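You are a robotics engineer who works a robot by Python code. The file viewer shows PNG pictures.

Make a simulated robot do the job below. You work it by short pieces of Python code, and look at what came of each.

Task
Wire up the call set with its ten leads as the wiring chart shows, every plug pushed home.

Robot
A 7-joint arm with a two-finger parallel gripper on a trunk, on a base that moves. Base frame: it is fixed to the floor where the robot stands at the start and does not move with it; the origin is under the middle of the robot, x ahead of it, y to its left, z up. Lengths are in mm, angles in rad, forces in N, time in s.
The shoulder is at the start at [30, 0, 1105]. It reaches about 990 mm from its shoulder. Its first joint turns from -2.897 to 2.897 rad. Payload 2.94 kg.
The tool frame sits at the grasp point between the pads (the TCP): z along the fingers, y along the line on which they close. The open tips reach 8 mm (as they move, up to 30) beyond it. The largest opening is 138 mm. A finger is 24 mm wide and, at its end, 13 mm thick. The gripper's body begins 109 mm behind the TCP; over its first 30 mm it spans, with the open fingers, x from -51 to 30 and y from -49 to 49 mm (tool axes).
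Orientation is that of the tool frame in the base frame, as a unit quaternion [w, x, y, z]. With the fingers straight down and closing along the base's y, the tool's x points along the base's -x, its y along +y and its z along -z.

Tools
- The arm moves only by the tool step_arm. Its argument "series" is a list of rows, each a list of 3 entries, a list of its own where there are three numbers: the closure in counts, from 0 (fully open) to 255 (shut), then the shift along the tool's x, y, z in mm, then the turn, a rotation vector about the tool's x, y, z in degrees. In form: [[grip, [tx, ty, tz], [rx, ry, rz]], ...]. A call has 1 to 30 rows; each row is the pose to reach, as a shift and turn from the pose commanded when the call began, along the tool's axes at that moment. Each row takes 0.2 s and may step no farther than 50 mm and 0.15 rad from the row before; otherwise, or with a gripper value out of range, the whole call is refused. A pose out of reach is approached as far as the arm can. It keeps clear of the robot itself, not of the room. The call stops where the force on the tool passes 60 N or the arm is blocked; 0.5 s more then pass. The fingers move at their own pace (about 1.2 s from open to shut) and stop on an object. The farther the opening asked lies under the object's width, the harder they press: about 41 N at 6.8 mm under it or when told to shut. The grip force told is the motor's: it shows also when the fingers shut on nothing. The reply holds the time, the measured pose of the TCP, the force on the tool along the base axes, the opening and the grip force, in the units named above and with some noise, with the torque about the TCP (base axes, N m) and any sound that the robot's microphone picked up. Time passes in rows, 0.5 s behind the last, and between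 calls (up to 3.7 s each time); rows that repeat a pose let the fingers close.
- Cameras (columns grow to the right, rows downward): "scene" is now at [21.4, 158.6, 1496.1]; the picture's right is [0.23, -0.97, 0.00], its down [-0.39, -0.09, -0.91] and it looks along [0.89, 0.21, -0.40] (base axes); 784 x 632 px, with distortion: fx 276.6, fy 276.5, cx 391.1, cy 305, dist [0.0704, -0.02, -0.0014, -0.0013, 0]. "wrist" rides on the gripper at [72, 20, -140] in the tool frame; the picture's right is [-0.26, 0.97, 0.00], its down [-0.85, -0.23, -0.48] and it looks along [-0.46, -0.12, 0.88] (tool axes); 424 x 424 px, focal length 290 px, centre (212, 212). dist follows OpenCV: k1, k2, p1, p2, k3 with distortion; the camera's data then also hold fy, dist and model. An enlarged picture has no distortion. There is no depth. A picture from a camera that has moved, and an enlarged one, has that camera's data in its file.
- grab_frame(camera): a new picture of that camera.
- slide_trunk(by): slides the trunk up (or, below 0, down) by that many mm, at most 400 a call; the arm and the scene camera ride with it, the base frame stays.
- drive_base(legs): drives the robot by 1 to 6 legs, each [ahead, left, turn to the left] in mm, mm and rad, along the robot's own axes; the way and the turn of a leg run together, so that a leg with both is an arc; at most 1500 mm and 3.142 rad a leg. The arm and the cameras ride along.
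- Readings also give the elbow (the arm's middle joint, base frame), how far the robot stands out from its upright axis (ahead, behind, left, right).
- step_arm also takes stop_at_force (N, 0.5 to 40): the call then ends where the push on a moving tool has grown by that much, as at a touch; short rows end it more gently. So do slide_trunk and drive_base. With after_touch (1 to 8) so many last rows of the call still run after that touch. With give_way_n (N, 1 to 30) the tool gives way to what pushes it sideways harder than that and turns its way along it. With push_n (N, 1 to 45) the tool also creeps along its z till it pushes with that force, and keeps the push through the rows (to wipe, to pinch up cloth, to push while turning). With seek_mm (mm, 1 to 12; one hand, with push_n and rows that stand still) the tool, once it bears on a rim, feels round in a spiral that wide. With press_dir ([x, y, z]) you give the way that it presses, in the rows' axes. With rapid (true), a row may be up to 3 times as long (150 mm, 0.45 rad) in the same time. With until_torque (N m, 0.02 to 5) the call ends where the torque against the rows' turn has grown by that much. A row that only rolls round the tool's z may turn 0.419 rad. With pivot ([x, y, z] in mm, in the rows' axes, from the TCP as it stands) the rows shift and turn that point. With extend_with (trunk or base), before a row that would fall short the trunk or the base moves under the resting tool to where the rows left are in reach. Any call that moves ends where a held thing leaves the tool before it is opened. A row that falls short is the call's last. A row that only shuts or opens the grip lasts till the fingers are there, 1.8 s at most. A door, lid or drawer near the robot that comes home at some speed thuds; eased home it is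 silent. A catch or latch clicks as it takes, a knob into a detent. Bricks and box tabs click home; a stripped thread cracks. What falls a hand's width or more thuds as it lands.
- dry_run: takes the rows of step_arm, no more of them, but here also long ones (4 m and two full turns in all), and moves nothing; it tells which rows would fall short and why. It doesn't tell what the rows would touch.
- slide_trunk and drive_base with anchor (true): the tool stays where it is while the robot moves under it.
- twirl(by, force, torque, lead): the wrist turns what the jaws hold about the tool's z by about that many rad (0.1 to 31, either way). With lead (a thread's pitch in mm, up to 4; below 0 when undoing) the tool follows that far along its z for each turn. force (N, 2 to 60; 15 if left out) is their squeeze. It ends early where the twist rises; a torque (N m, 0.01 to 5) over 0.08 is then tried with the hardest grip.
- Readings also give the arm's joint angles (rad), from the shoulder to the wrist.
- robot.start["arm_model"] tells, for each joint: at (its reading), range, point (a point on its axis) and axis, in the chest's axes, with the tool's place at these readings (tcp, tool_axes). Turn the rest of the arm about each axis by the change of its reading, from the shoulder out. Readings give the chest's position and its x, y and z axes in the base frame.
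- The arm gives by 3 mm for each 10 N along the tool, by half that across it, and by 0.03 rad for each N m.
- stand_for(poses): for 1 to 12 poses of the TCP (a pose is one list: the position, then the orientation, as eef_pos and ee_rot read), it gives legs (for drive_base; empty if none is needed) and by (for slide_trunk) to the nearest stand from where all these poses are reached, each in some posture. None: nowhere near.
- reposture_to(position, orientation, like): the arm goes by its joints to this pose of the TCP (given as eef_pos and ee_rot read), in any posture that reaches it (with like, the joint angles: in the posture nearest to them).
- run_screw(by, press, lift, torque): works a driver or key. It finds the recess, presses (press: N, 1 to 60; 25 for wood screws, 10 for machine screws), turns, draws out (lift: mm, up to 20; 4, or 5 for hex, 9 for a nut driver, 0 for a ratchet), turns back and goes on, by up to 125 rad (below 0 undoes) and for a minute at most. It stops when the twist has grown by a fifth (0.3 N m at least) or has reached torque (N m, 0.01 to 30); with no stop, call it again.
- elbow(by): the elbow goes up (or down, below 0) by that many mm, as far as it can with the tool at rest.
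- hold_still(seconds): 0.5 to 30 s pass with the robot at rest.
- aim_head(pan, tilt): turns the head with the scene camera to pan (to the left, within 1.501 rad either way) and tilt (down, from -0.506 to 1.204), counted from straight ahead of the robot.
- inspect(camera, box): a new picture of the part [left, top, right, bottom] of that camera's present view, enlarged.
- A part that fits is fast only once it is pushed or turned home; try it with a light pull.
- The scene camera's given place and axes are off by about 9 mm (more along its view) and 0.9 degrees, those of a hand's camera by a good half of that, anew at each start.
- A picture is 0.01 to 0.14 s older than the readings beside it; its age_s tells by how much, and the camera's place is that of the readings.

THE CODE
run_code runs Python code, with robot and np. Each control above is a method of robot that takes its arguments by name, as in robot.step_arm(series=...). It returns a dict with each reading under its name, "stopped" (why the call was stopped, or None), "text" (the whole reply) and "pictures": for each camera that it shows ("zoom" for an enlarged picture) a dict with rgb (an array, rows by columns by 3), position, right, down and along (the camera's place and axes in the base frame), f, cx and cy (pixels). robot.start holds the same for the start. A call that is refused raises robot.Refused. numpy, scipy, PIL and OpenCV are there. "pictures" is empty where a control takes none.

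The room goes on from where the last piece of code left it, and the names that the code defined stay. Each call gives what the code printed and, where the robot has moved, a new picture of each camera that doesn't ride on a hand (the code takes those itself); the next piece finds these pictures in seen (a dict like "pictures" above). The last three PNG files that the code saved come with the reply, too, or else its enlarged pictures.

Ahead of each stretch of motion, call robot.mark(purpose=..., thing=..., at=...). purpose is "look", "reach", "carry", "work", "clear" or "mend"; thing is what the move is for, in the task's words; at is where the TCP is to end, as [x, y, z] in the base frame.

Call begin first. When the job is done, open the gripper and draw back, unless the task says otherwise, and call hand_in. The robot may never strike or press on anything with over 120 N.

Request:
begin()

```text
The code runs in /workdir/runs/start0.
t: 0.0
eef_pos: [194.5, 379.1, 1235.9]
ee_rot: [0.001, 0.0, 1.0, 0.0]
wrist_force: [0.8, 0.2, -0.2]
torque: [-0.01, 0.0, 0.0]
opening: 137.8
grip_force: 0.1
joint angles: [-0.681, 0.096, 0.529, 1.447, -0.049, 1.613, 1.206]
elbow: [70.5, 55.6, 1459.4]
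trunk travel left (down, up): [-325.0, 129.0]
robot x, y, heading: [0.1, 1.4, -0.003]
stands out: [283.0, 283.0, 472.0, 283.0]
chest position: [-1.7, -0.3, 1105.1]
chest axes: [[1.0, 0.0, 0.0], [0.0, 1.0, 0.0], [0.0, 0.0, 1.0]]
head pan, tilt: [0.229, 0.415]
at 0 s; pictures: scene
```

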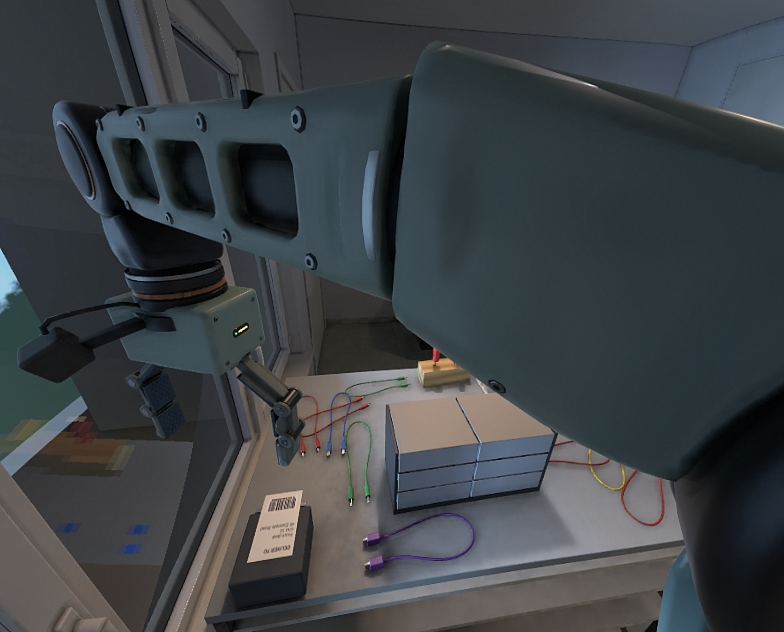

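```python
print({k:v for k,v in robot.start.items() if k not in('pictures',)})
print(robot.start['pictures'].keys())
p=robot.start['pictures']['scene']; print({k:v for k,v in p.items() if k!='rgb'})
r=robot.inspect(camera='scene',box=[200,330,700,632])
print(r['text'])
print({k:v for k,v in r['pictures']['zoom'].items() if k!='rgb'}, r['pictures']['zoom']['rgb'].shape)
r=robot.grab_frame(camera='wrist')
from PIL import Image
print(r['text'])
```

```text
{'stopped': None, 'text': 't: 0.0\neef_pos: [194.5, 379.1, 1235.9]\nee_rot: [0.001, 0.0, 1.0, 0.0]\nwrist_force: [0.8, 0.2, -0.2]\ntorque: [-0.01, 0.0, 0.0]\nopening: 137.8\ngrip_force: 0.1\njoint angles: [-0.681, 0.096, 0.529, 1.447, -0.049, 1.613, 1.206]\nelbow: [70.5, 55.6, 1459.4]\ntrunk travel left (down, up): [-325.0, 129.0]\nrobot x, y, heading: [0.1, 1.4, -0.003]\nstands out: [283.0, 283.0, 472.0, 283.0]\nchest position: [-1.7, -0.3, 1105.1]\nchest axes: [[1.0, 0.0, 0.0], [0.0, 1.0, 0.0], [0.0, 0.0, 1.0]]\nhead pan, tilt: [0.229, 0.415]', 't': 0.0, 'eef_pos': [194.5, 379.1, 1235.9], 'ee_rot': [0.001, 0.0, 1.0, 0.0], 'wrist_force': [0.8, 0.2, -0.2], 'torque': [-0.01, 0.0, 0.0], 'opening': 137.8, 'grip_force': 0.1, 'joint angles': [-0.681, 0.096, 0.529, 1.447, -0.049, 1.613, 1.206], 'elbow': [70.5, 55.6, 1459.4], 'trunk travel left (down, up)': [-325.0, 129.0], 'robot x, y, heading': [0.1, 1.4, -0.003], 'stands out': [283.0, 283.0, 472.0, 283.0], 'chest position': [-1.7, -0.3, 1105.1], 'chest axes': [[1.0, 0.0, 0.0], [0.0, 1.0, 0.0], [0.0, 0.0, 1.0]], 'head pan, tilt': [0.229, 0.415], 'arm_model': {'at': [-0.6812, 0.09617, 0.52953, 1.44618, -0.04835, 1.61199, 1.20655], 'range': [[-2.86234, 2.86234], [-1.46608, 2.05949], [-2.56563, 2.56563], [0.03491, 2.56563], [-2.86234, 2.86234], [-2.00713, 2.00713], [-3.00197, 3.00197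]], 'point': [[30.0, 0.0, -140.0], [30.0, 0.0, 0.0], [38.1, 6.5, 107.5], [68.8, 53.7, 355.5], [109.7, 156.4, 394.3], [194.4, 378.6, 404.1], [194.4, 378.6, 334.1]], 'axis': [[0.0, 0.0, -1.0], [-0.6297, 0.7768, 0.0], [0.0746, 0.0605, 0.9954], [-0.934, 0.3539, 0.0485], [0.3559, 0.9336, 0.0414], [-0.9344, 0.3562, 0.0003], [-0.0002, 0.0004, -1.0]], 'slides': [False, False, False, False, False, False, False], 'tcp': [194.4, 378.7, 132.1], 'tool_axes': [[-1.0, -0.0002, 0.0002], [-0.0002, 1.0, 0.0004], [-0.0002, 0.0004, -1.0]]}}
dict_keys(['scene', 'wrist'])
{'position': array([  21.4,  158.6, 1496.1]), 'right': array([ 0.2263, -0.9741,  0.    ]), 'down': array([-0.3935, -0.0914, -0.9148]), 'along': array([ 0.891,  0.207, -0.404]), 'f': 276.6, 'cx': 391.1, 'cy': 305.0, 'fy': 276.5, 'dist': array([ 0.0704, -0.02  , -0.0014, -0.0013,  0.    ]), 'model': 'radial', 'age_s': 0.053}
1.63 times; it has an f, cx and cy of its own
{'position': array([  21.4,  158.6, 1496.1]), 'right': array([ 0.2263, -0.9741,  0.    ]), 'down': array([-0.3935, -0.0914, -0.9148]), 'along': array([ 0.891,  0.207, -0.404]), 'f': 450.6, 'cx': 302.0, 'cy': 90.6, 'age_s': 0.053} (636, 784, 3)
taken
at 0 s; pictures: 002_zoom.png
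```

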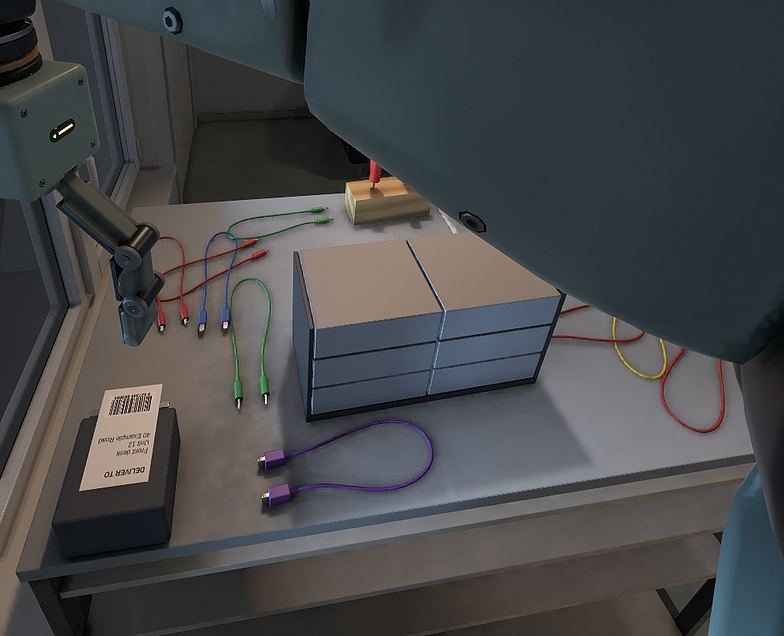

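```python
import cv2, numpy as np
from PIL import Image
from scipy.spatial.transform import Rotation as Rot
def save(p,name,scale=1):
    a=p['rgb'] if isinstance(p,dict) else p
    im=Image.fromarray(a)
    if scale!=1: im=im.resize((int(im.width*scale),int(im.height*scale)),Image.LANCZOS)
    im.save(name)
def ray(p,u,v):
    if 'dist' in p and p['dist'] is not None:
        K=np.array([[p['f'],0,p['cx']],[0,p.get('fy',p['f']),p['cy']],[0,0,1]])
        x,y=cv2.undistortPoints(np.array([[[u,v]]],float),K,np.array(p['dist'],float))[0,0]
    else:
        x=(u-p['cx'])/p['f'];y=(v-p['cy'])/p.get('fy',p['f'])
    d=np.array(p['along'])+x*np.array(p['right'])+y*np.array(p['down'])
    return np.array(p['position'],float),d/np.linalg.norm(d)
def onz(p,u,v,z):
    o,d=ray(p,u,v); return o+d*(z-o[2])/d[2]
def proj(p,X):
    d=np.array(X,float)-p['position']
    c=np.array([d@p['right'],d@p['down'],d@p['along']])
    if 'dist' in p and p['dist'] is not None:
        K=np.array([[p['f'],0,p['cx']],[0,p.get('fy',p['f']),p['cy']],[0,0,1]])
        return cv2.projectPoints(c.reshape(1,1,3),np.zeros(3),np.zeros(3),K,np.array(p['dist'],float))[0][0,0]
    return np.array([p['cx']+p['f']*c[0]/c[2],p['cy']+p.get('fy',p['f'])*c[1]/c[2]])
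def tri(obs):
    A=np.zeros((3,3));b=np.zeros(3)
    rs=[ray(*o) for o in obs]
    for o,d in rs:
        M=np.eye(3)-np.outer(d,d);A+=M;b+=M@o
    X=np.linalg.solve(A,b)
    return X,[float(np.linalg.norm(np.cross(X-o,d))) for o,d in rs]
np.set_printoptions(precision=3,suppress=True,linewidth=160)
S0=robot.start['pictures']['scene']
W0=robot.grab_frame(camera='wrist')['pictures']['wrist']
save(W0,'w0.png',2)
z1=robot.inspect(camera='scene',box=[260,350,460,520])['pictures']['zoom']; save(z1,'z1.png')
z2=robot.inspect(camera='scene',box=[500,400,720,600])['pictures']['zoom']; save(z2,'z2.png')
```

```text
at 0 s; pictures: w0.png, z1.png, z2.png
```

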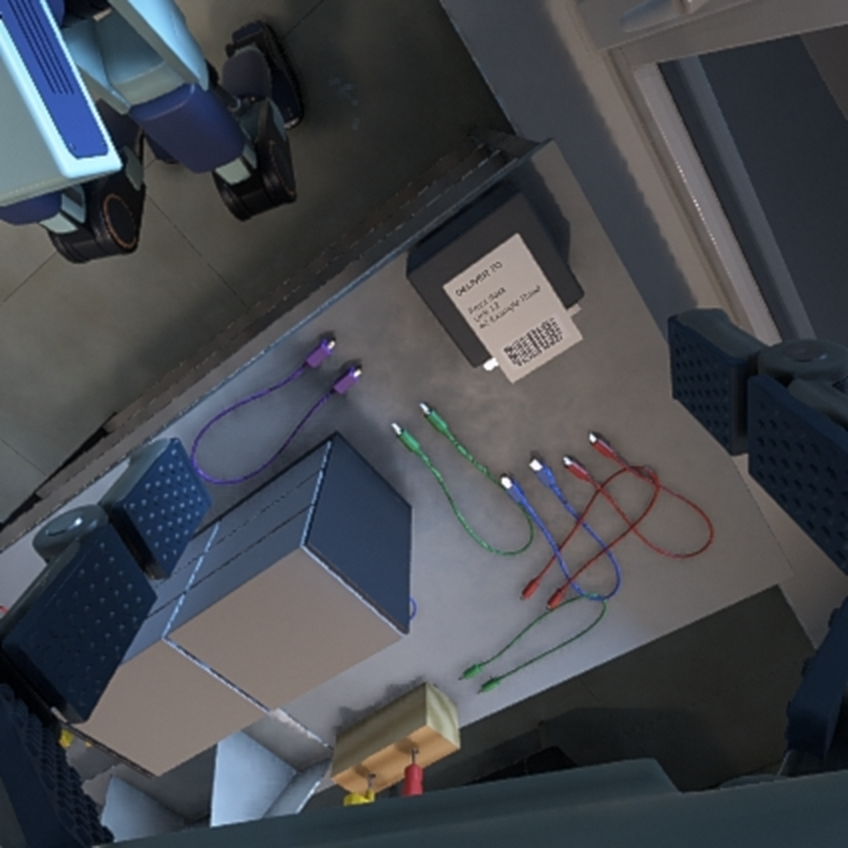

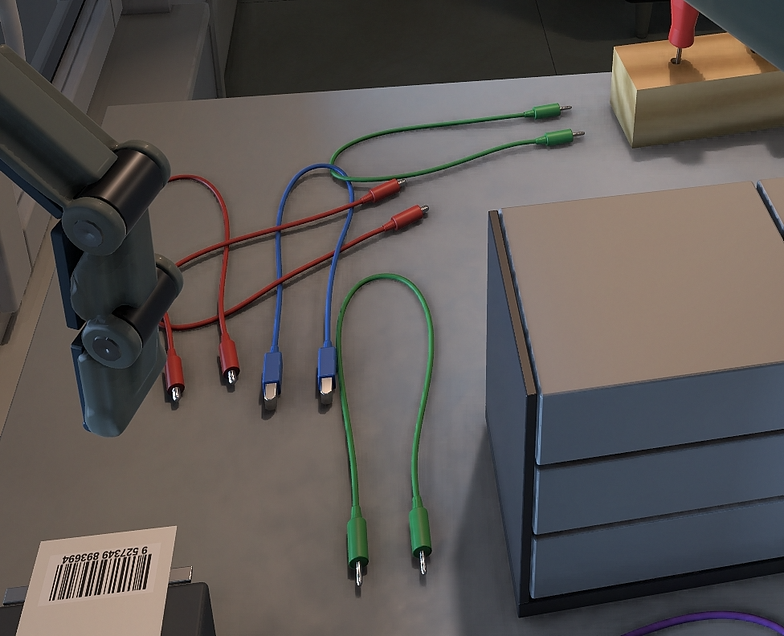

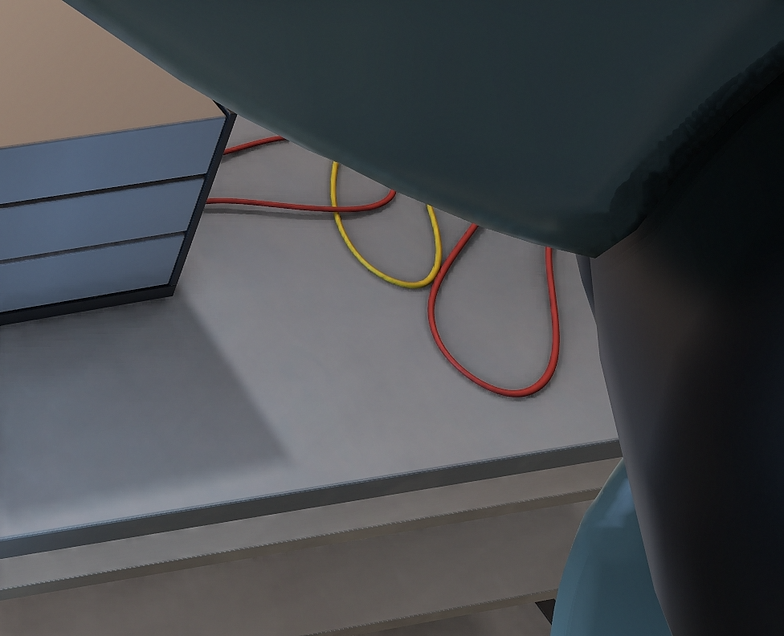

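```python
pairs={'purpleA':((372,539),(348/2,379/2)),'purpleB':((375,565),(322/2,352/2)),
'tbl_near_left':((205,615),(553/2,141/2)),
'box_top_nl':((397,455),(304/2,545/2)),'box_top_fl':((386,404),(408/2,633/2)),'box_bot_nl':((393,514),(336/2,433/2)),
'green1':((351,493),(436/2,420/2)),'green2':((367,490),(407/2,440/2))}
for k,(a,b) in pairs.items():
    print(k,tri([(S0,*a),(W0,*b)]))
print({k:v for k,v in W0.items() if k!='rgb'})
```

```text
purpleA (array([324.302, 266.881, 862.236]), [1.9591470054901492, 1.9591470054899585])
purpleB (array([291.981, 251.058, 857.213]), [0.883029961437923, 0.8830299614379877])
tbl_near_left (array([169.578, 489.05 , 872.881]), [1.9091805068518661, 1.9091805068517165])
box_top_nl (array([ 382.183,  230.952, 1026.127]), [0.2935391391858754, 0.29353913918582414])
box_top_fl (array([ 498.907,  281.759, 1026.359]), [2.584194849563931, 2.5841948495638283])
box_bot_nl (array([375.732, 236.659, 863.495]), [0.5006968430617075, 0.5006968430617138])
green1 (array([393.5  , 337.082, 860.094]), [3.9240978523799703, 3.9240978523801613])
green2 (array([405.102, 303.386, 864.674]), [3.362891350717366, 3.3628913507172813])
{'position': array([ 120.9,  397.5, 1375.6]), 'right': array([0.262, 0.965, 0.001]), 'down': array([ 0.849, -0.231,  0.476]), 'along': array([ 0.46 , -0.124, -0.879]), 'f': 289.8, 'cx': 212.0, 'cy': 212.0, 'age_s': 0.052}
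at 0 s; pictures: none, as the robot has not moved
```

```python
from scipy.spatial.transform import Slerp
ST={'r':robot.start,'grip':0}
def q2R(q): return Rot.from_quat([q[1],q[2],q[3],q[0]])
def R2q(R):
    q=R.as_quat(); return [float(q[3]),float(q[0]),float(q[1]),float(q[2])]
def upd(r):
    if 'eef_pos' in r: ST['r']=r
    return r
def cur():
    r=ST['r']; return np.array(r['eef_pos'],float),q2R(r['ee_rot'])
def brief(r):
    print('t',r['t'],'pos',r['eef_pos'],'q',r['ee_rot'],'F',r['wrist_force'],'T',r['torque'],'open',r['opening'],'gf',r['grip_force'],'J',r['joint angles'],'elbow',r['elbow'],'stopped',r['stopped'])
    known=('t:','eef_pos','ee_rot','wrist_force','torque:','opening','grip_force','joint angles','elbow:','trunk travel','robot x','stands out','chest','head pan')
    ex=[l for l in r['text'].split('\n') if not l.startswith(known)]
    if ex: print('   >>',' | '.join(ex))
def Rdown(yaw):
    # fingers down; the wrist camera looks toward base direction yaw (deg); yaw 0 = start
    return Rot.from_euler('z',yaw,degrees=True)*Rot.from_quat([0,1,0,0])
def plan(wps,p0,R0,g0,vmax=42.,wmax=0.125,blend=30.):
    # wps: list of (pos,Rot,grip). Returns list of (pos,Rot,grip) rows on a rounded, eased path
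    P=[p0]+[np.array(w[0],float) for w in wps]; Rs=[R0]+[w[1] for w in wps]
    G=[g0]
    for w in wps: G.append(w[2] if len(w)>2 and w[2] is not None else G[-1])
    L=[max(np.linalg.norm(P[i+1]-P[i])/vmax,(Rs[i].inv()*Rs[i+1]).magnitude()/wmax,1e-3) for i in range(len(wps))]
    s=np.r_[0,np.cumsum(L)]; T=s[-1]
    sl=Slerp(s,Rot.concatenate(Rs)); P=np.array(P)
    n=max(1,int(np.ceil(T+ (1.2 if T>1 else T))))
    # eased time law
    w=np.ones(n)
    if n>=3: w[0]=0.5; w[-1]=0.4
    if n>=6: w[1]=0.9; w[-2]=0.8
    while T*w.max()/w.sum()>1.1: w=np.insert(w,len(w)//2,1.0)
    u=np.cumsum(w)/w.sum()*T
    out=[]
    b=blend/vmax
    for t in u:
        t=min(t,T); h=min(b,t,T-t)
        ts=np.linspace(t-h,t+h,9)
        p=np.array([np.interp(ts,s,P[:,k]).mean() for k in range(3)])
        out.append((p,sl(t),float(np.interp(t,s,G))))
    return out
def torows(path,p0,R0):
    return [[int(round(g)),[float(x) for x in R0.inv().apply(p-p0)],[float(x) for x in (R0.inv()*R).as_rotvec(degrees=True)]] for p,R,g in path]
def go(wps,vmax=42.,wmax=0.125,blend=30.,dry=False,quiet=False,hold=0,**kw):
    p0,R0=cur()
    path=plan(wps,p0,R0,ST['grip'],vmax,wmax,blend)
    path+= [path[-1]]*hold
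    if dry:
        k=int(np.ceil(len(path)/30)); pp=path[::-1][::k][::-1]
        r=robot.dry_run(series=torows(pp,p0,R0)); print(len(path),'rows;',r['text']); return r
    while path:
        ch,path=path[:30],path[30:]
        r=upd(robot.step_arm(series=torows(ch,p0,R0),**kw)); ST['grip']=int(round(ch[-1][2]))
        if r['stopped']: break
        p0,R0=ch[-1][0],ch[-1][1]
    if not quiet: brief(r)
    return r
def wrist(name=None,scale=2):
    p=robot.grab_frame(camera='wrist')['pictures']['wrist']
    if name: save(p,name,scale)
    return p
def scene(name=None):
    p=robot.grab_frame(camera='scene')['pictures']['scene']
    if name: save(p,name)
    return p
def zoom(cam,box,name=None):
    p=robot.inspect(camera=cam,box=[int(round(b)) for b in box])['pictures']['zoom']
    if name: save(p,name)
    return p
tgt=[520,-170,1250]
go([(tgt,Rdown(22),0)],dry=True)
robot.mark(purpose='look',thing='wiring chart and call set',at=tgt)
r=go([(tgt,Rdown(22),0)])
W1=wrist('w1.png')
```

```text
17 rows; every row is in reach
t 5.3 pos [519.1, -171.2, 1250.2] q [-0.001, -0.191, 0.982, 0.003] F [-0.3, 0.2, 0.2] T [0.0, -0.01, -0.03] open 137.8 gf 0.0 J [0.92, 0.689, 1.332, 0.925, -0.712, 1.923, -0.328] elbow [200.2, -167.2, 1376.3] stopped None
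   >> joints allow a turn about the tool's z of: [3.491, -2.618]
at 5 s; pictures: scene, w1.png
```

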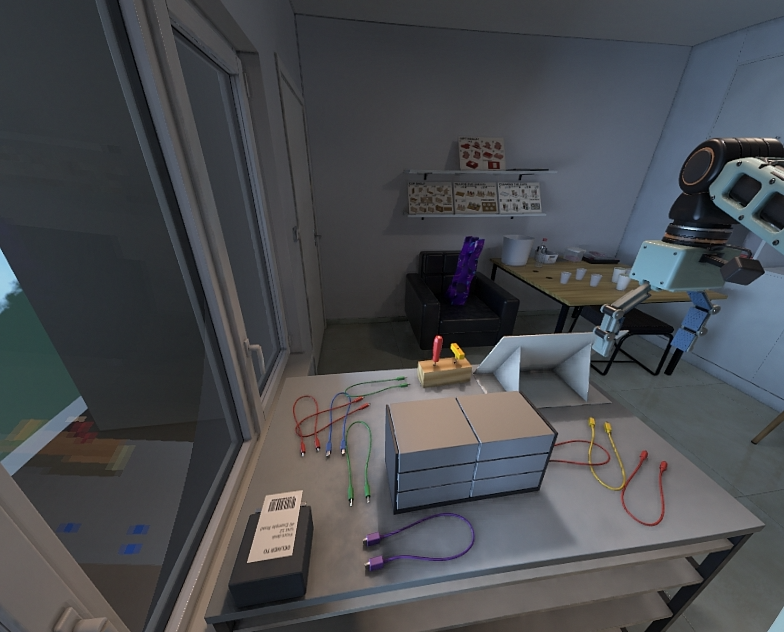

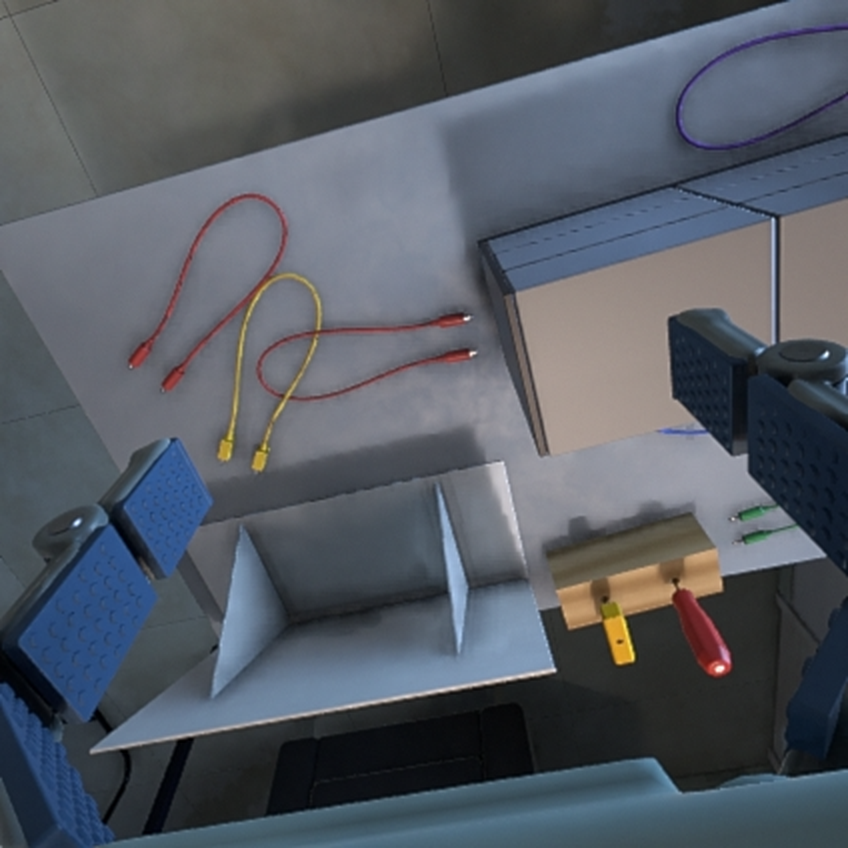

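```python
S1=seen['scene']
for k,(u,v) in {'NL':(205,616),'NR':(765,523),'FL':(287,377),'FR':(592,372)}.items(): print(k,onz(S1,u,v,857))
z1=zoom('scene',[380,230,620,420],'z1.png'); z2=zoom('scene',[560,260,784,480],'z2.png'); z3=zoom('scene',[580,440,784,632],'z3.png')
for p in (z1,z2,z3): print({k:v for k,v in p.items() if k!='rgb'})
```

```text
NL [174.1   495.835 857.   ]
NR [ 540.009 -494.384  857.   ]
FL [726.968 703.401 857.   ]
FR [1009.038 -358.902  857.   ]
{'position': array([  21.3,  158.7, 1496.1]), 'right': array([ 0.226, -0.974,  0.   ]), 'down': array([-0.394, -0.091, -0.915]), 'along': array([ 0.891,  0.207, -0.404]), 'f': 932.8, 'cx': 37.3, 'cy': 251.7, 'age_s': 0.049}
{'position': array([  21.3,  158.7, 1496.1]), 'right': array([ 0.226, -0.974,  0.   ]), 'down': array([-0.394, -0.091, -0.915]), 'along': array([ 0.891,  0.207, -0.404]), 'f': 826.4, 'cx': -410.3, 'cy': 131.0, 'age_s': 0.049}
{'position': array([  21.3,  158.7, 1496.1]), 'right': array([ 0.226, -0.974,  0.   ]), 'down': array([-0.394, -0.091, -0.915]), 'along': array([ 0.891,  0.207, -0.404]), 'f': 876.5, 'cx': -518.6, 'cy': -408.0, 'age_s': 0.049}
at 5 s; pictures: z1.png, z2.png, z3.png
```

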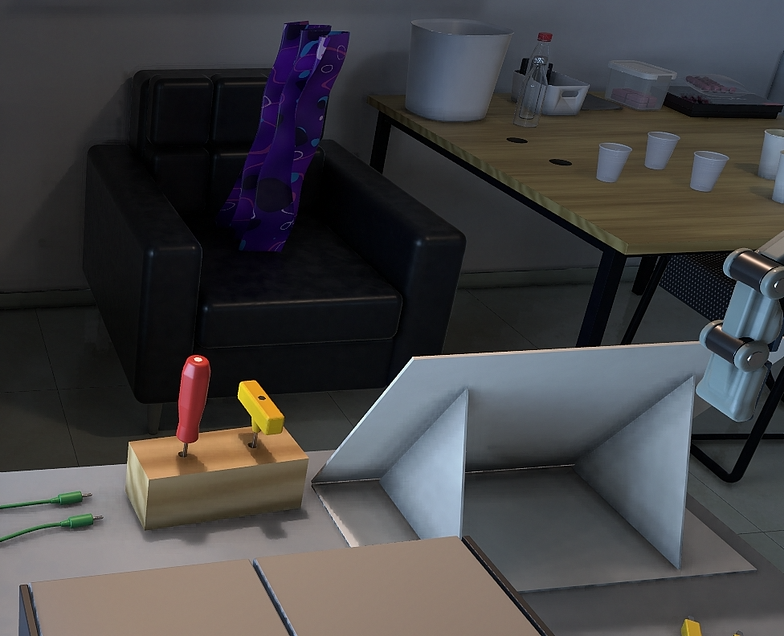

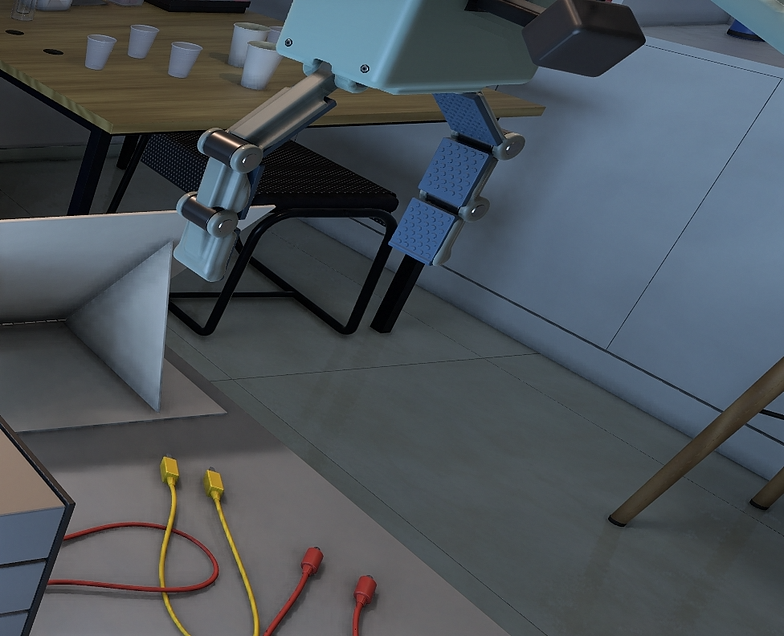

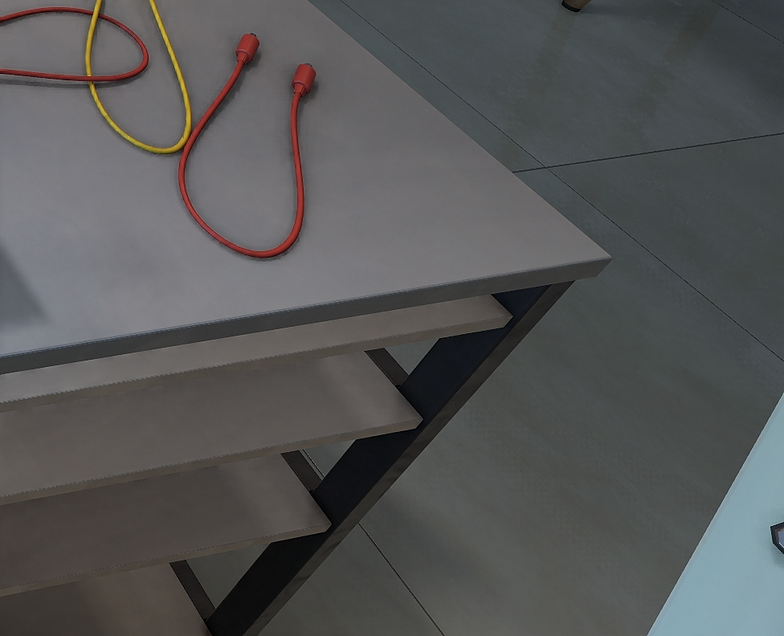

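```python
for k,(p,u,v) in {'armchair FL':(z1,152,430),'chair foot':(z1,730,480),'chair foot2':(z2,348,334),'dtable leg':(z2,382,332),'stool leg':(z2,618,525),'stool leg2':(z2,760,506),'cab base':(z2,600,385),'cab base2':(z2,300,222)}.items(): print(k,onz(p,u,v,0))
print('dtable corner',onz(z1,627,250,750))
robot.mark(purpose='look',thing='way round the table',at=list(cur()[0]))
r=upd(robot.aim_head(pan=-1.1,tilt=0.75)); brief(r)
```

```text
armchair FL [2201.714  338.93     0.   ]
chair foot [ 2315.523 -1125.178     0.   ]
chair foot2 [ 2406.001 -1529.42      0.   ]
dtable leg [ 2438.957 -1630.588     0.   ]
stool leg [ 1775.575 -1709.078     0.   ]
stool leg2 [ 1908.226 -2059.01      0.   ]
cab base [ 2307.254 -2051.422     0.   ]
cab base2 [ 3110.977 -1739.634     0.   ]
dtable corner [1940.534 -599.22   750.   ]
t 7.2 pos [518.1, -170.8, 1250.1] q [0.0, -0.191, 0.982, 0.001] F [-0.5, -0.1, 0.8] T [0.0, 0.0, -0.01] open 137.8 gf 0.1 J [0.918, 0.688, 1.332, 0.927, -0.716, 1.925, -0.328] elbow [200.9, -167.6, 1377.6] stopped None
at 7 s; pictures: scene
```

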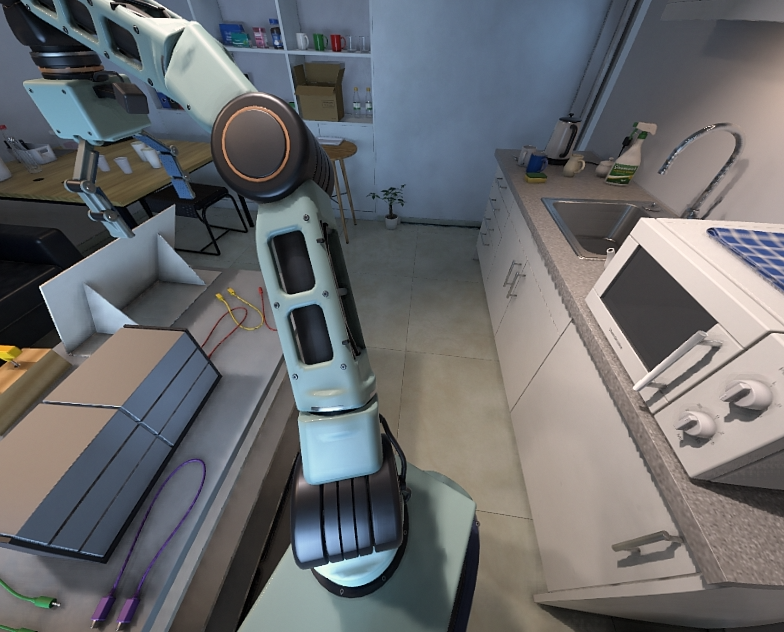

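```python
S2=seen['scene']
th=np.radians(20.3); U=np.array([np.cos(th),np.sin(th),0]);V=np.array([-np.sin(th),np.cos(th),0])
def uv(X): return np.array([X@U,X@V,X[2]]).round(0)
for k,(u,v,z) in {'c1':(497,150,900),'c2':(530,245,900),'c3':(605,400,900),'c4':(705,585,900),'f1':(478,255,100),'f2':(535,595,100),'plant':(391,228,0),'wall':(440,224,0),'stool':(347,243,0),'stool2':(355,224,0),'chair':(218,254,0),'dleg':(252,226,0),'tFR':(240,270,857),'handle':(640,548,750)}.items(): print(k,uv(onz(S2,u,v,z)))
for k,X in {'armchair':(2201,339,0),'chair':(2315,-1125,0),'dtable':(1940,-599,750),'stool':(1775,-1709,0),'NR':(540,-494,857),'FL':(727,703,857)}.items(): print(k,uv(np.array(X,float)))
print('armchair R',uv(onz(z1,430,395,100)), 'dtable c2',uv(onz(z2,543,108,750)))
z1=zoom('scene',[300,120,560,330],'z1.png')
print(robot.start['stands out'],r['stands out'])
```

```text
c1 [ -494. -2194.   900.]
c2 [-431. -928.  900.]
c3 [-433. -295.  900.]
c4 [-449.  -18.  900.]
f1 [ -534. -2121.   100.]
f2 [-487.  -41.  100.]
plant [  313. -2719.     0.]
wall [ -219. -2872.     0.]
stool [  718. -2353.     0.]
stool2 [  723. -2760.    -0.]
chair [ 1852. -1994.     0.]
dleg [ 1806. -2557.     0.]
tFR [ 624. -701.  857.]
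handle [-475.  -81.  750.]
armchair [2182. -446.    0.]
chair [ 1781. -1858.     0.]
dtable [ 1612. -1235.   750.]
stool [ 1072. -2219.     0.]
NR [ 335. -651.  857.]
FL [926. 407. 857.]
armchair R [ 2108. -1204.   100.] dtable c2 [ 1600. -2344.   750.]
[283.0, 283.0, 472.0, 283.0] [572.0, 283.0, 283.0, 283.0]
at 7 s; pictures: z1.png
```

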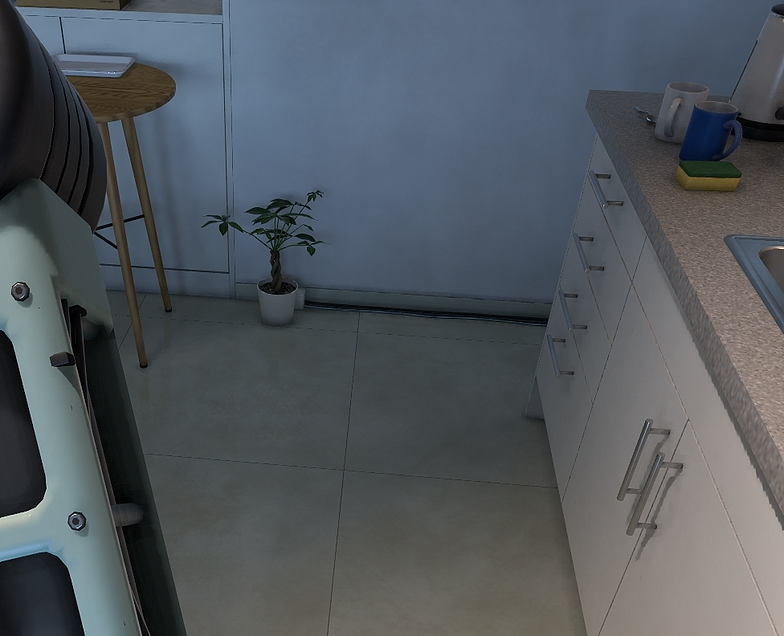

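```python
z1=zoom('scene',[70,570,170,632],'z1.png')
pl={'purpleA':(372,539),'purpleB':(375,565),'purple bend':(474,530),'green1a':(351,495),'green1b':(367,492),'blue a':(328,450),'blue b':(343,447),'red1a':(303,449),'red1b':(318,444),'red2a':(358,400),'red2b':(363,407),'green2a':(401,379),'green2b':(403,385),'yel a':(591,423),'yel b':(608,426),'red4a':(643,456),'red4b':(663,466)}
for k,(u,v) in pl.items(): print(k,uv(onz(S1,u,v,862)))
for k,(a,b) in {'red driver top':((438,337),(718/2,668/2)),'chart top L':((503,336),(555/2,672/2)),'stack top FR':((519,391),(546/2,455/2)),'stack top NR':((555,433),(512/2,290/2)),'block top':((418,362),(722/2,590/2))}.items():
    X,e=tri([(S1,*a),(W1,*b)]); print(k,uv(X),e)
```

```text
purpleA [399. 137. 862.]
purpleB [360. 134. 862.]
purple bend [389. -63. 862.]
green1a [485. 178. 862.]
green1b [486. 143. 862.]
blue a [603. 238. 862.]
blue b [607. 200. 862.]
red1a [616. 301. 862.]
red1b [625. 265. 862.]
red2a [771. 159. 862.]
red2b [739. 144. 862.]
green2a [854.   7. 862.]
green2b [822.   6. 862.]
yel a [ 605. -497.  862.]
yel b [ 591. -535.  862.]
red4a [ 498. -543.  862.]
red4b [ 469. -565.  862.]
red driver top [ 930. -141.  975.] [1.528432004940498, 1.5284320049407703]
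chart top L [ 802. -311. 1045.] [0.6051884220687406, 0.6051884220687405]
stack top FR [ 629. -280.  972.] [2.4179142888958944, 2.417914288895945]
stack top NR [ 486. -283.  976.] [6.151182402603948, 6.151182402604011]
block top [963. -79. 846.] [2.5402070069772305, 2.5402070069772376]
at 7 s; pictures: z1.png
```

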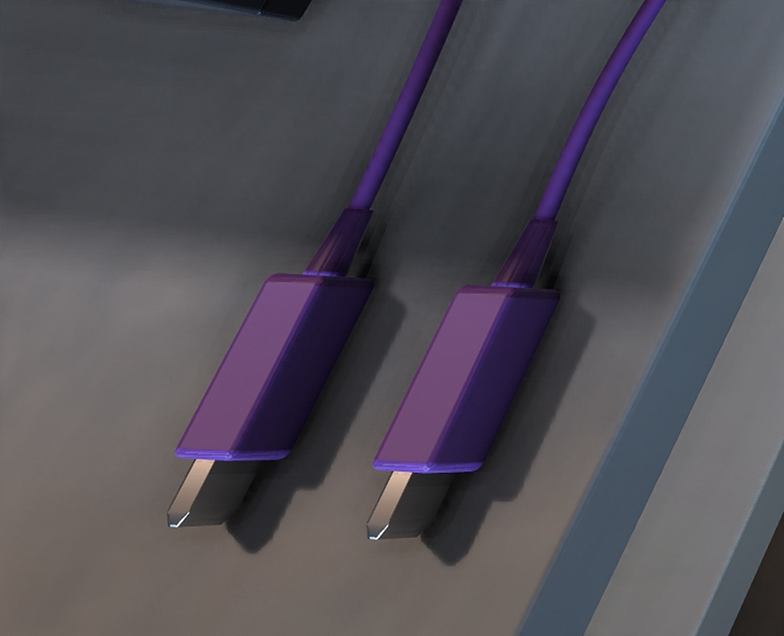

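```python
def XY(u,v,z): return u*U+v*V+np.array([0,0,z])
tgt=XY(655,-130,1095)
wps=[(XY(560,-230,1170),Rdown(85),60),(tgt,Rdown(145),120)]
go(wps,dry=True)
```

```text
19 rows; every row is in reach
at 7 s; pictures: scene
```

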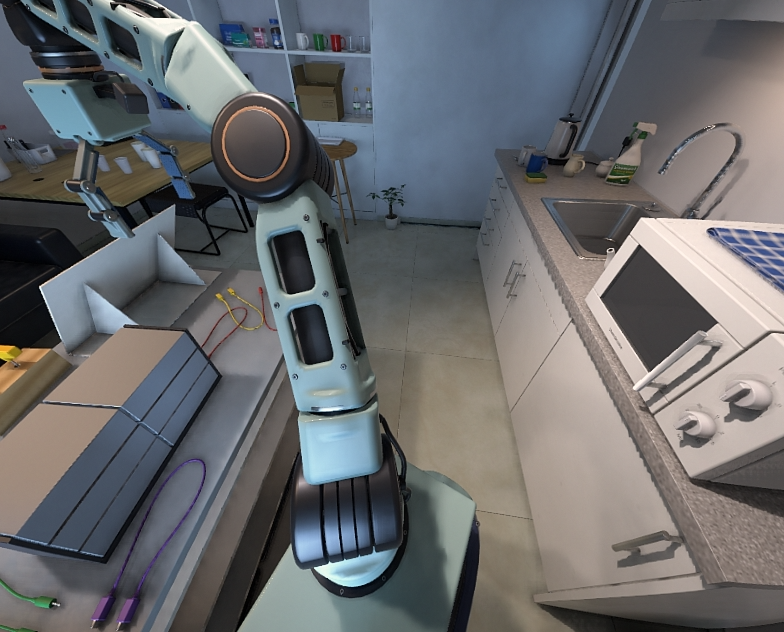

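```python
wps=[(XY(560,-230,1170),Rdown(85),0),(tgt,Rdown(145),0)]
robot.mark(purpose='look',thing='sockets and leads behind the call set',at=list(tgt))
r=go(wps)
W2=wrist('w2.png')
r=upd(robot.aim_head(pan=0.25,tilt=0.9))
```

```text
t 11.6 pos [659.8, 105.8, 1093.2] q [0.002, 0.954, -0.299, 0.001] F [0.4, 0.2, 0.9] T [-0.04, -0.03, -0.01] open 137.8 gf 0.3 J [0.204, 1.093, 1.389, 0.709, -1.124, 1.82, -2.016] elbow [349.9, -30.6, 1263.7] stopped None
   >> joints allow a turn about the tool's z of: [5.236, -0.873]
at 13 s; pictures: scene, w2.png
```

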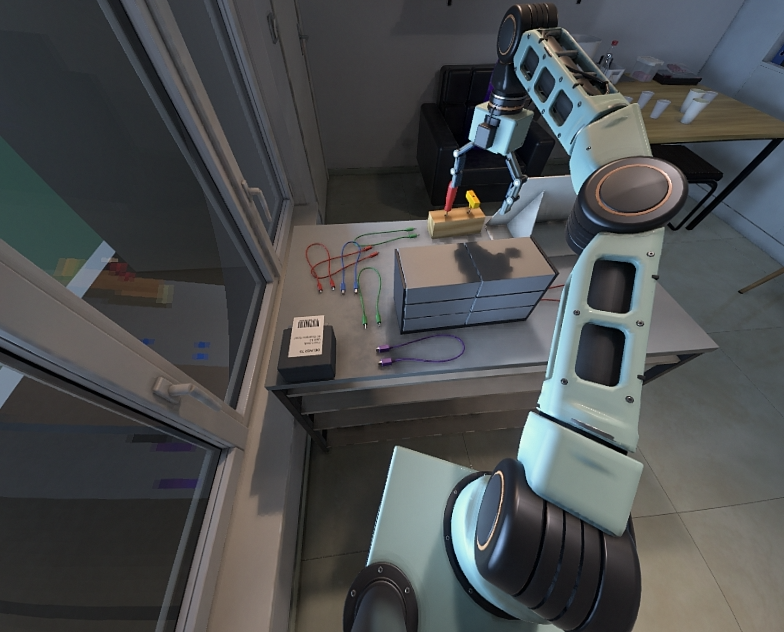

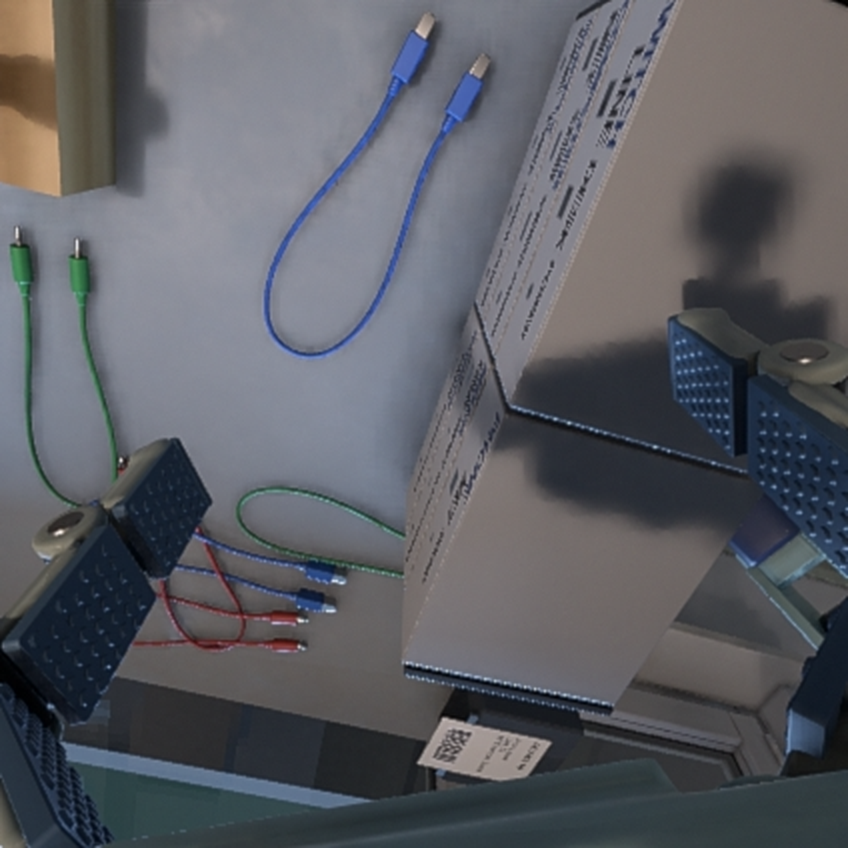

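```python
S3=seen['scene']
z1=zoom('wrist',[230,0,350,120],'z1.png'); z2=zoom('wrist',[190,150,310,300],'z2.png')
ZP=zoom('scene',[360,325,430,385],'z3.png')
```

```text
at 13 s; pictures: z1.png, z2.png, z3.png
```

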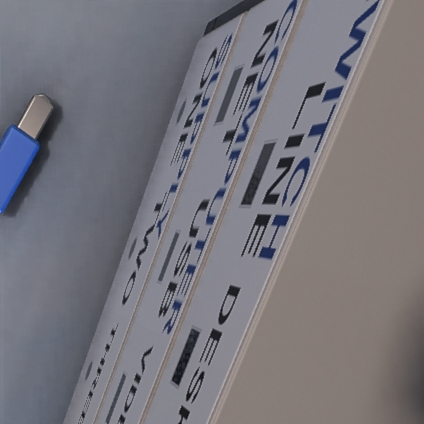

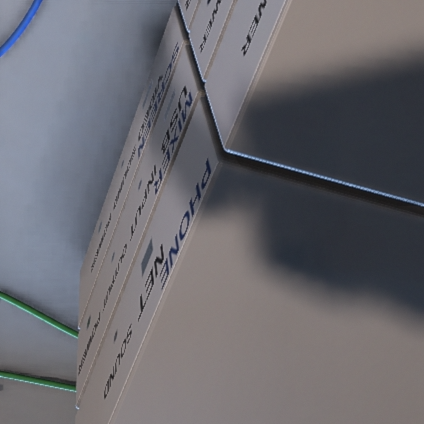

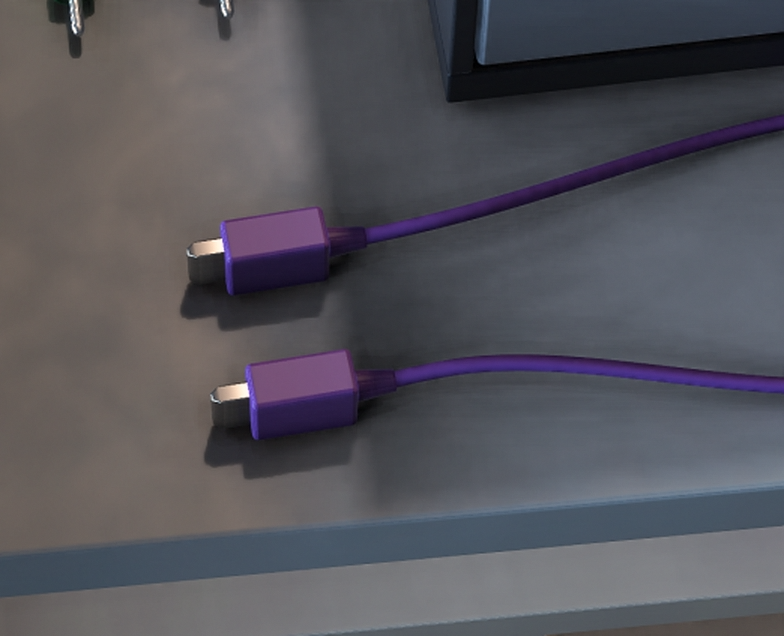

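```python
X1,e=tri([(W2,404/2,662/2),(S3,394,250),(W0,408/2,633/2)]); print(uv(X1),e)
X2,e=tri([(W2,508/2,408/2),(S3,465,242)]); print(uv(X2),e)
print(uv(onz(W2,578/2,12/2,860)),uv(onz(W2,474/2,305/2,860)),uv(onz(W2,404/2,662/2,1026)),uv(onz(W2,508/2,408/2,1026)),uv(onz(W2,680/2,0,1026)))
def projN(p,X):
    d=X-p['position']; c=np.stack([d@p['right'],d@p['down'],d@p['along']],-1)
    return np.stack([p['cx']+p['f']*c[...,0]/c[...,2],p['cy']+p.get('fy',p['f'])*c[...,1]/c[...,2]],-1)
def rectify(ps,O,A,B,w,h,s):
    a,b=np.meshgrid(np.arange(int(w*s))/s,np.arange(int(h*s))/s)
    X=O+a[...,None]*A+b[...,None]*B
    out=np.zeros(a.shape+(3,),np.uint8)
    for p in ps:
        m=projN(p,X).astype(np.float32)
        im=cv2.remap(p['rgb'],m[...,0],m[...,1],cv2.INTER_CUBIC)
        H,W=p['rgb'].shape[:2]
        ok=(m[...,0]>1)&(m[...,0]<W-2)&(m[...,1]>1)&(m[...,1]<H-2)
        out[ok]=im[ok]
    return out
zs=[zoom('wrist',[x,y,x+70,y+70]) for x,y in [(275,0),(250,55),(235,110),(215,160),(200,210),(190,265)]]
save(rectify([W2]+zs,XY(577,-300,1050),V,np.array([0,0,-1.]),420,220,2.5),'z1.png')
```

```text
[590.  79. 994.] [2.9589613058539106, 5.874537635225598, 6.441594066437944]
[600. -99. 991.] [1.6963893041003304, 1.6963893041003175]
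[ 617. -269.  860.] [ 610. -104.  860.] [ 604.   42. 1026.] [ 612. -112. 1026.] [ 618. -250. 1026.]
at 13 s; pictures: z1.png
```

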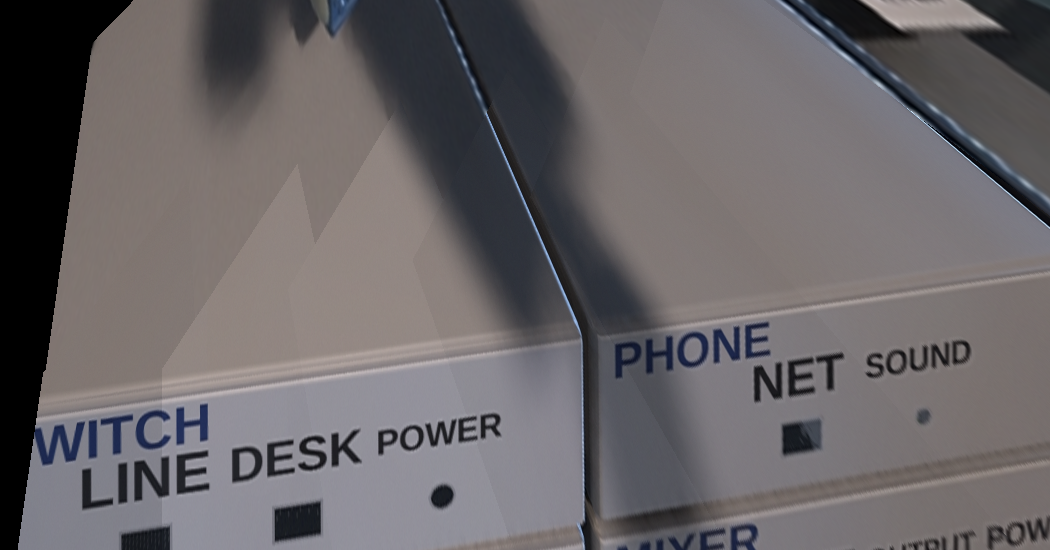

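```python
a=onz(W2,578/2,12/2,860);b=onz(W2,474/2,305/2,860);A_=(b-a)/np.linalg.norm(b-a)
im=rectify([W2]+zs,a-A_*20+np.array([0,0,170.]),A_,np.array([0,0,-1.]),400,190,3)
save(im,'z1.png')
```

```text
at 13 s; pictures: z1.png
```

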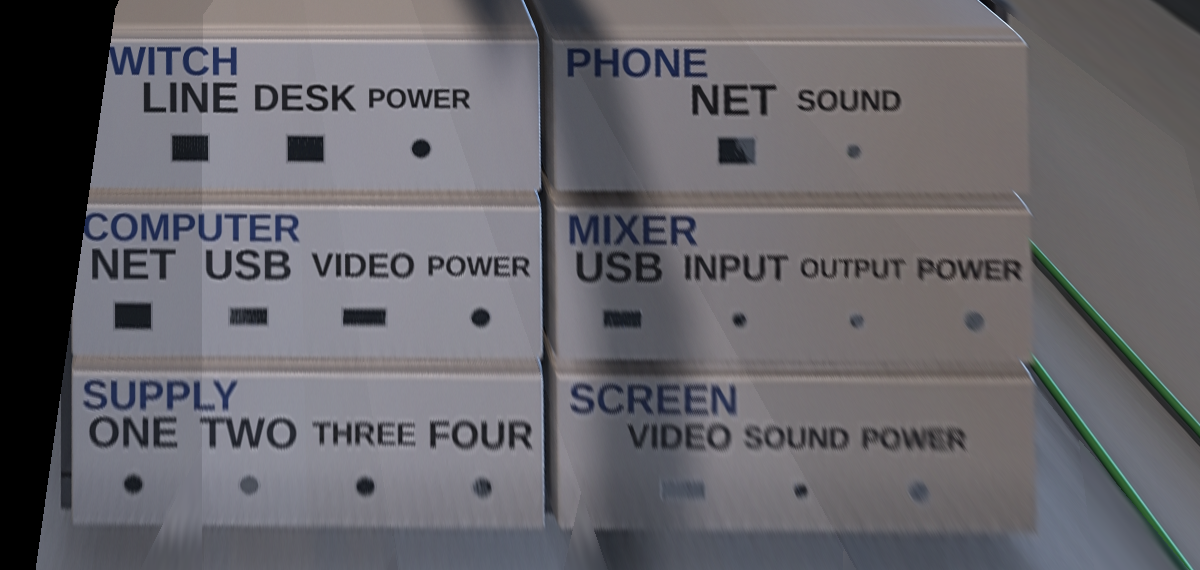

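```python
def montage(ims,name,cols=2,size=(560,454)):
    ims=[np.array(Image.fromarray(i['rgb'] if isinstance(i,dict) else i).resize(size,Image.LANCZOS)) for i in ims]
    while len(ims)%cols: ims.append(np.zeros_like(ims[0]))
    Image.fromarray(np.vstack([np.hstack(ims[i:i+cols]) for i in range(0,len(ims),cols)])).save(name)
a=zoom('scene',[312,270,372,310],'z1.png')
b=zoom('wrist',[185,0,255,70]); c=zoom('wrist',[125,265,195,335]); d=zoom('wrist',[0,100,70,170])
montage([b,c,d],'z2.png',3,(424,424))
print(b['f'],b['position'],c['f'],a['f'],ZP['f'])
for pt in [(255,439),(357,423)]: print(uv(onz(ZP,*pt,857)))
for z in (868,872,877):
    print(z,[uv(onz(ZP,*pt,z)) for pt in [(247,365),(349,349),(355,392),(251,409)]])
```

```text
1755.4 [ 706.2   49.1 1231.4] 1755.4 3642.4 2947.3
[342. 137. 857.]
[344. 114. 857.]
868 [array([354., 137., 868.]), array([356., 115., 868.]), array([346., 115., 868.]), array([344., 137., 868.])]
872 [array([352., 137., 872.]), array([354., 115., 872.]), array([344., 115., 872.]), array([342., 137., 872.])]
877 [array([350., 138., 877.]), array([351., 115., 877.]), array([341., 115., 877.]), array([339., 138., 877.])]
at 13 s; pictures: z1.png, z2.png
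```

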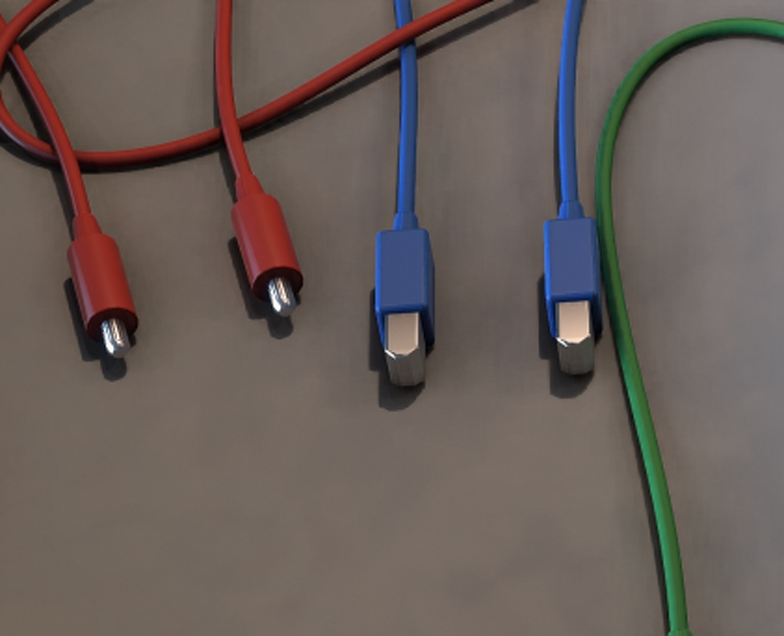

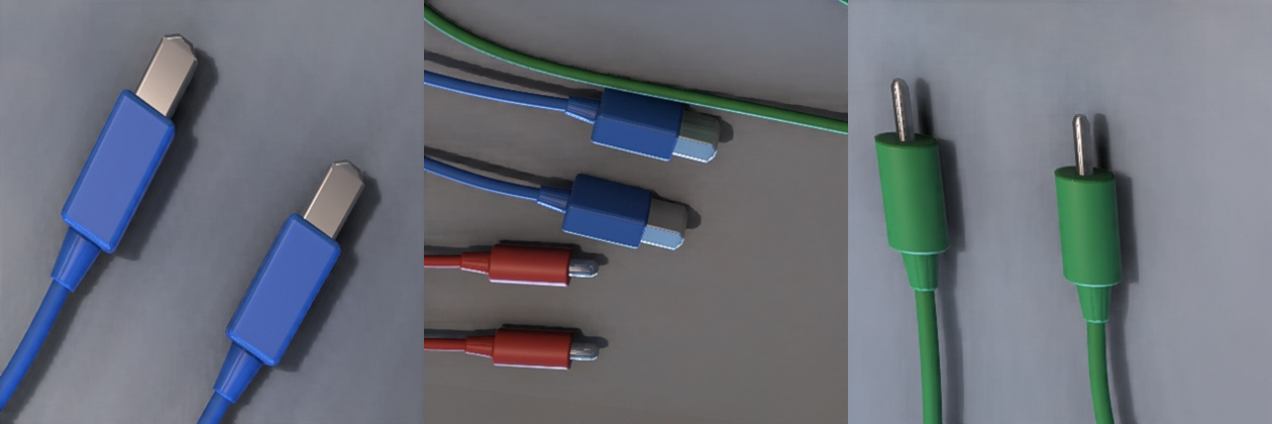

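```python
def Rg(yaw,tilt): return Rot.from_euler('z',yaw,degrees=True)*Rot.from_euler('y',-tilt,degrees=True)*Rot.from_quat([0,1,0,0])
print('edge',uv(onz(ZP,400,521,857)),uv(onz(ZP,100,546,857)))
R2=ST['r']
tgt=XY(345,115,985)
wps=[(XY(400,80,1100),Rg(118,14),150),(tgt,Rg(113,22),180)]
go(wps,dry=True)
robot.mark(purpose='reach',thing='purple lead',at=list(tgt))
r=go(wps)
W3=wrist('w3.png')
```

```text
edge [320. 108. 857.] [321. 172. 857.]
13 rows; every row is in reach
t 16.7 pos [286.4, 227.6, 990.1] q [-0.108, 0.817, -0.543, -0.16] F [0.1, 0.3, 0.6] T [-0.04, 0.0, -0.02] open 41.0 gf 0.1 J [0.883, 0.902, 1.745, 2.302, -0.688, 0.942, -0.716] elbow [233.9, -195.2, 1328.1] stopped None
   >> joints allow a turn about the tool's z of: [4.712, -2.793]
at 17 s; pictures: scene, w3.png
```

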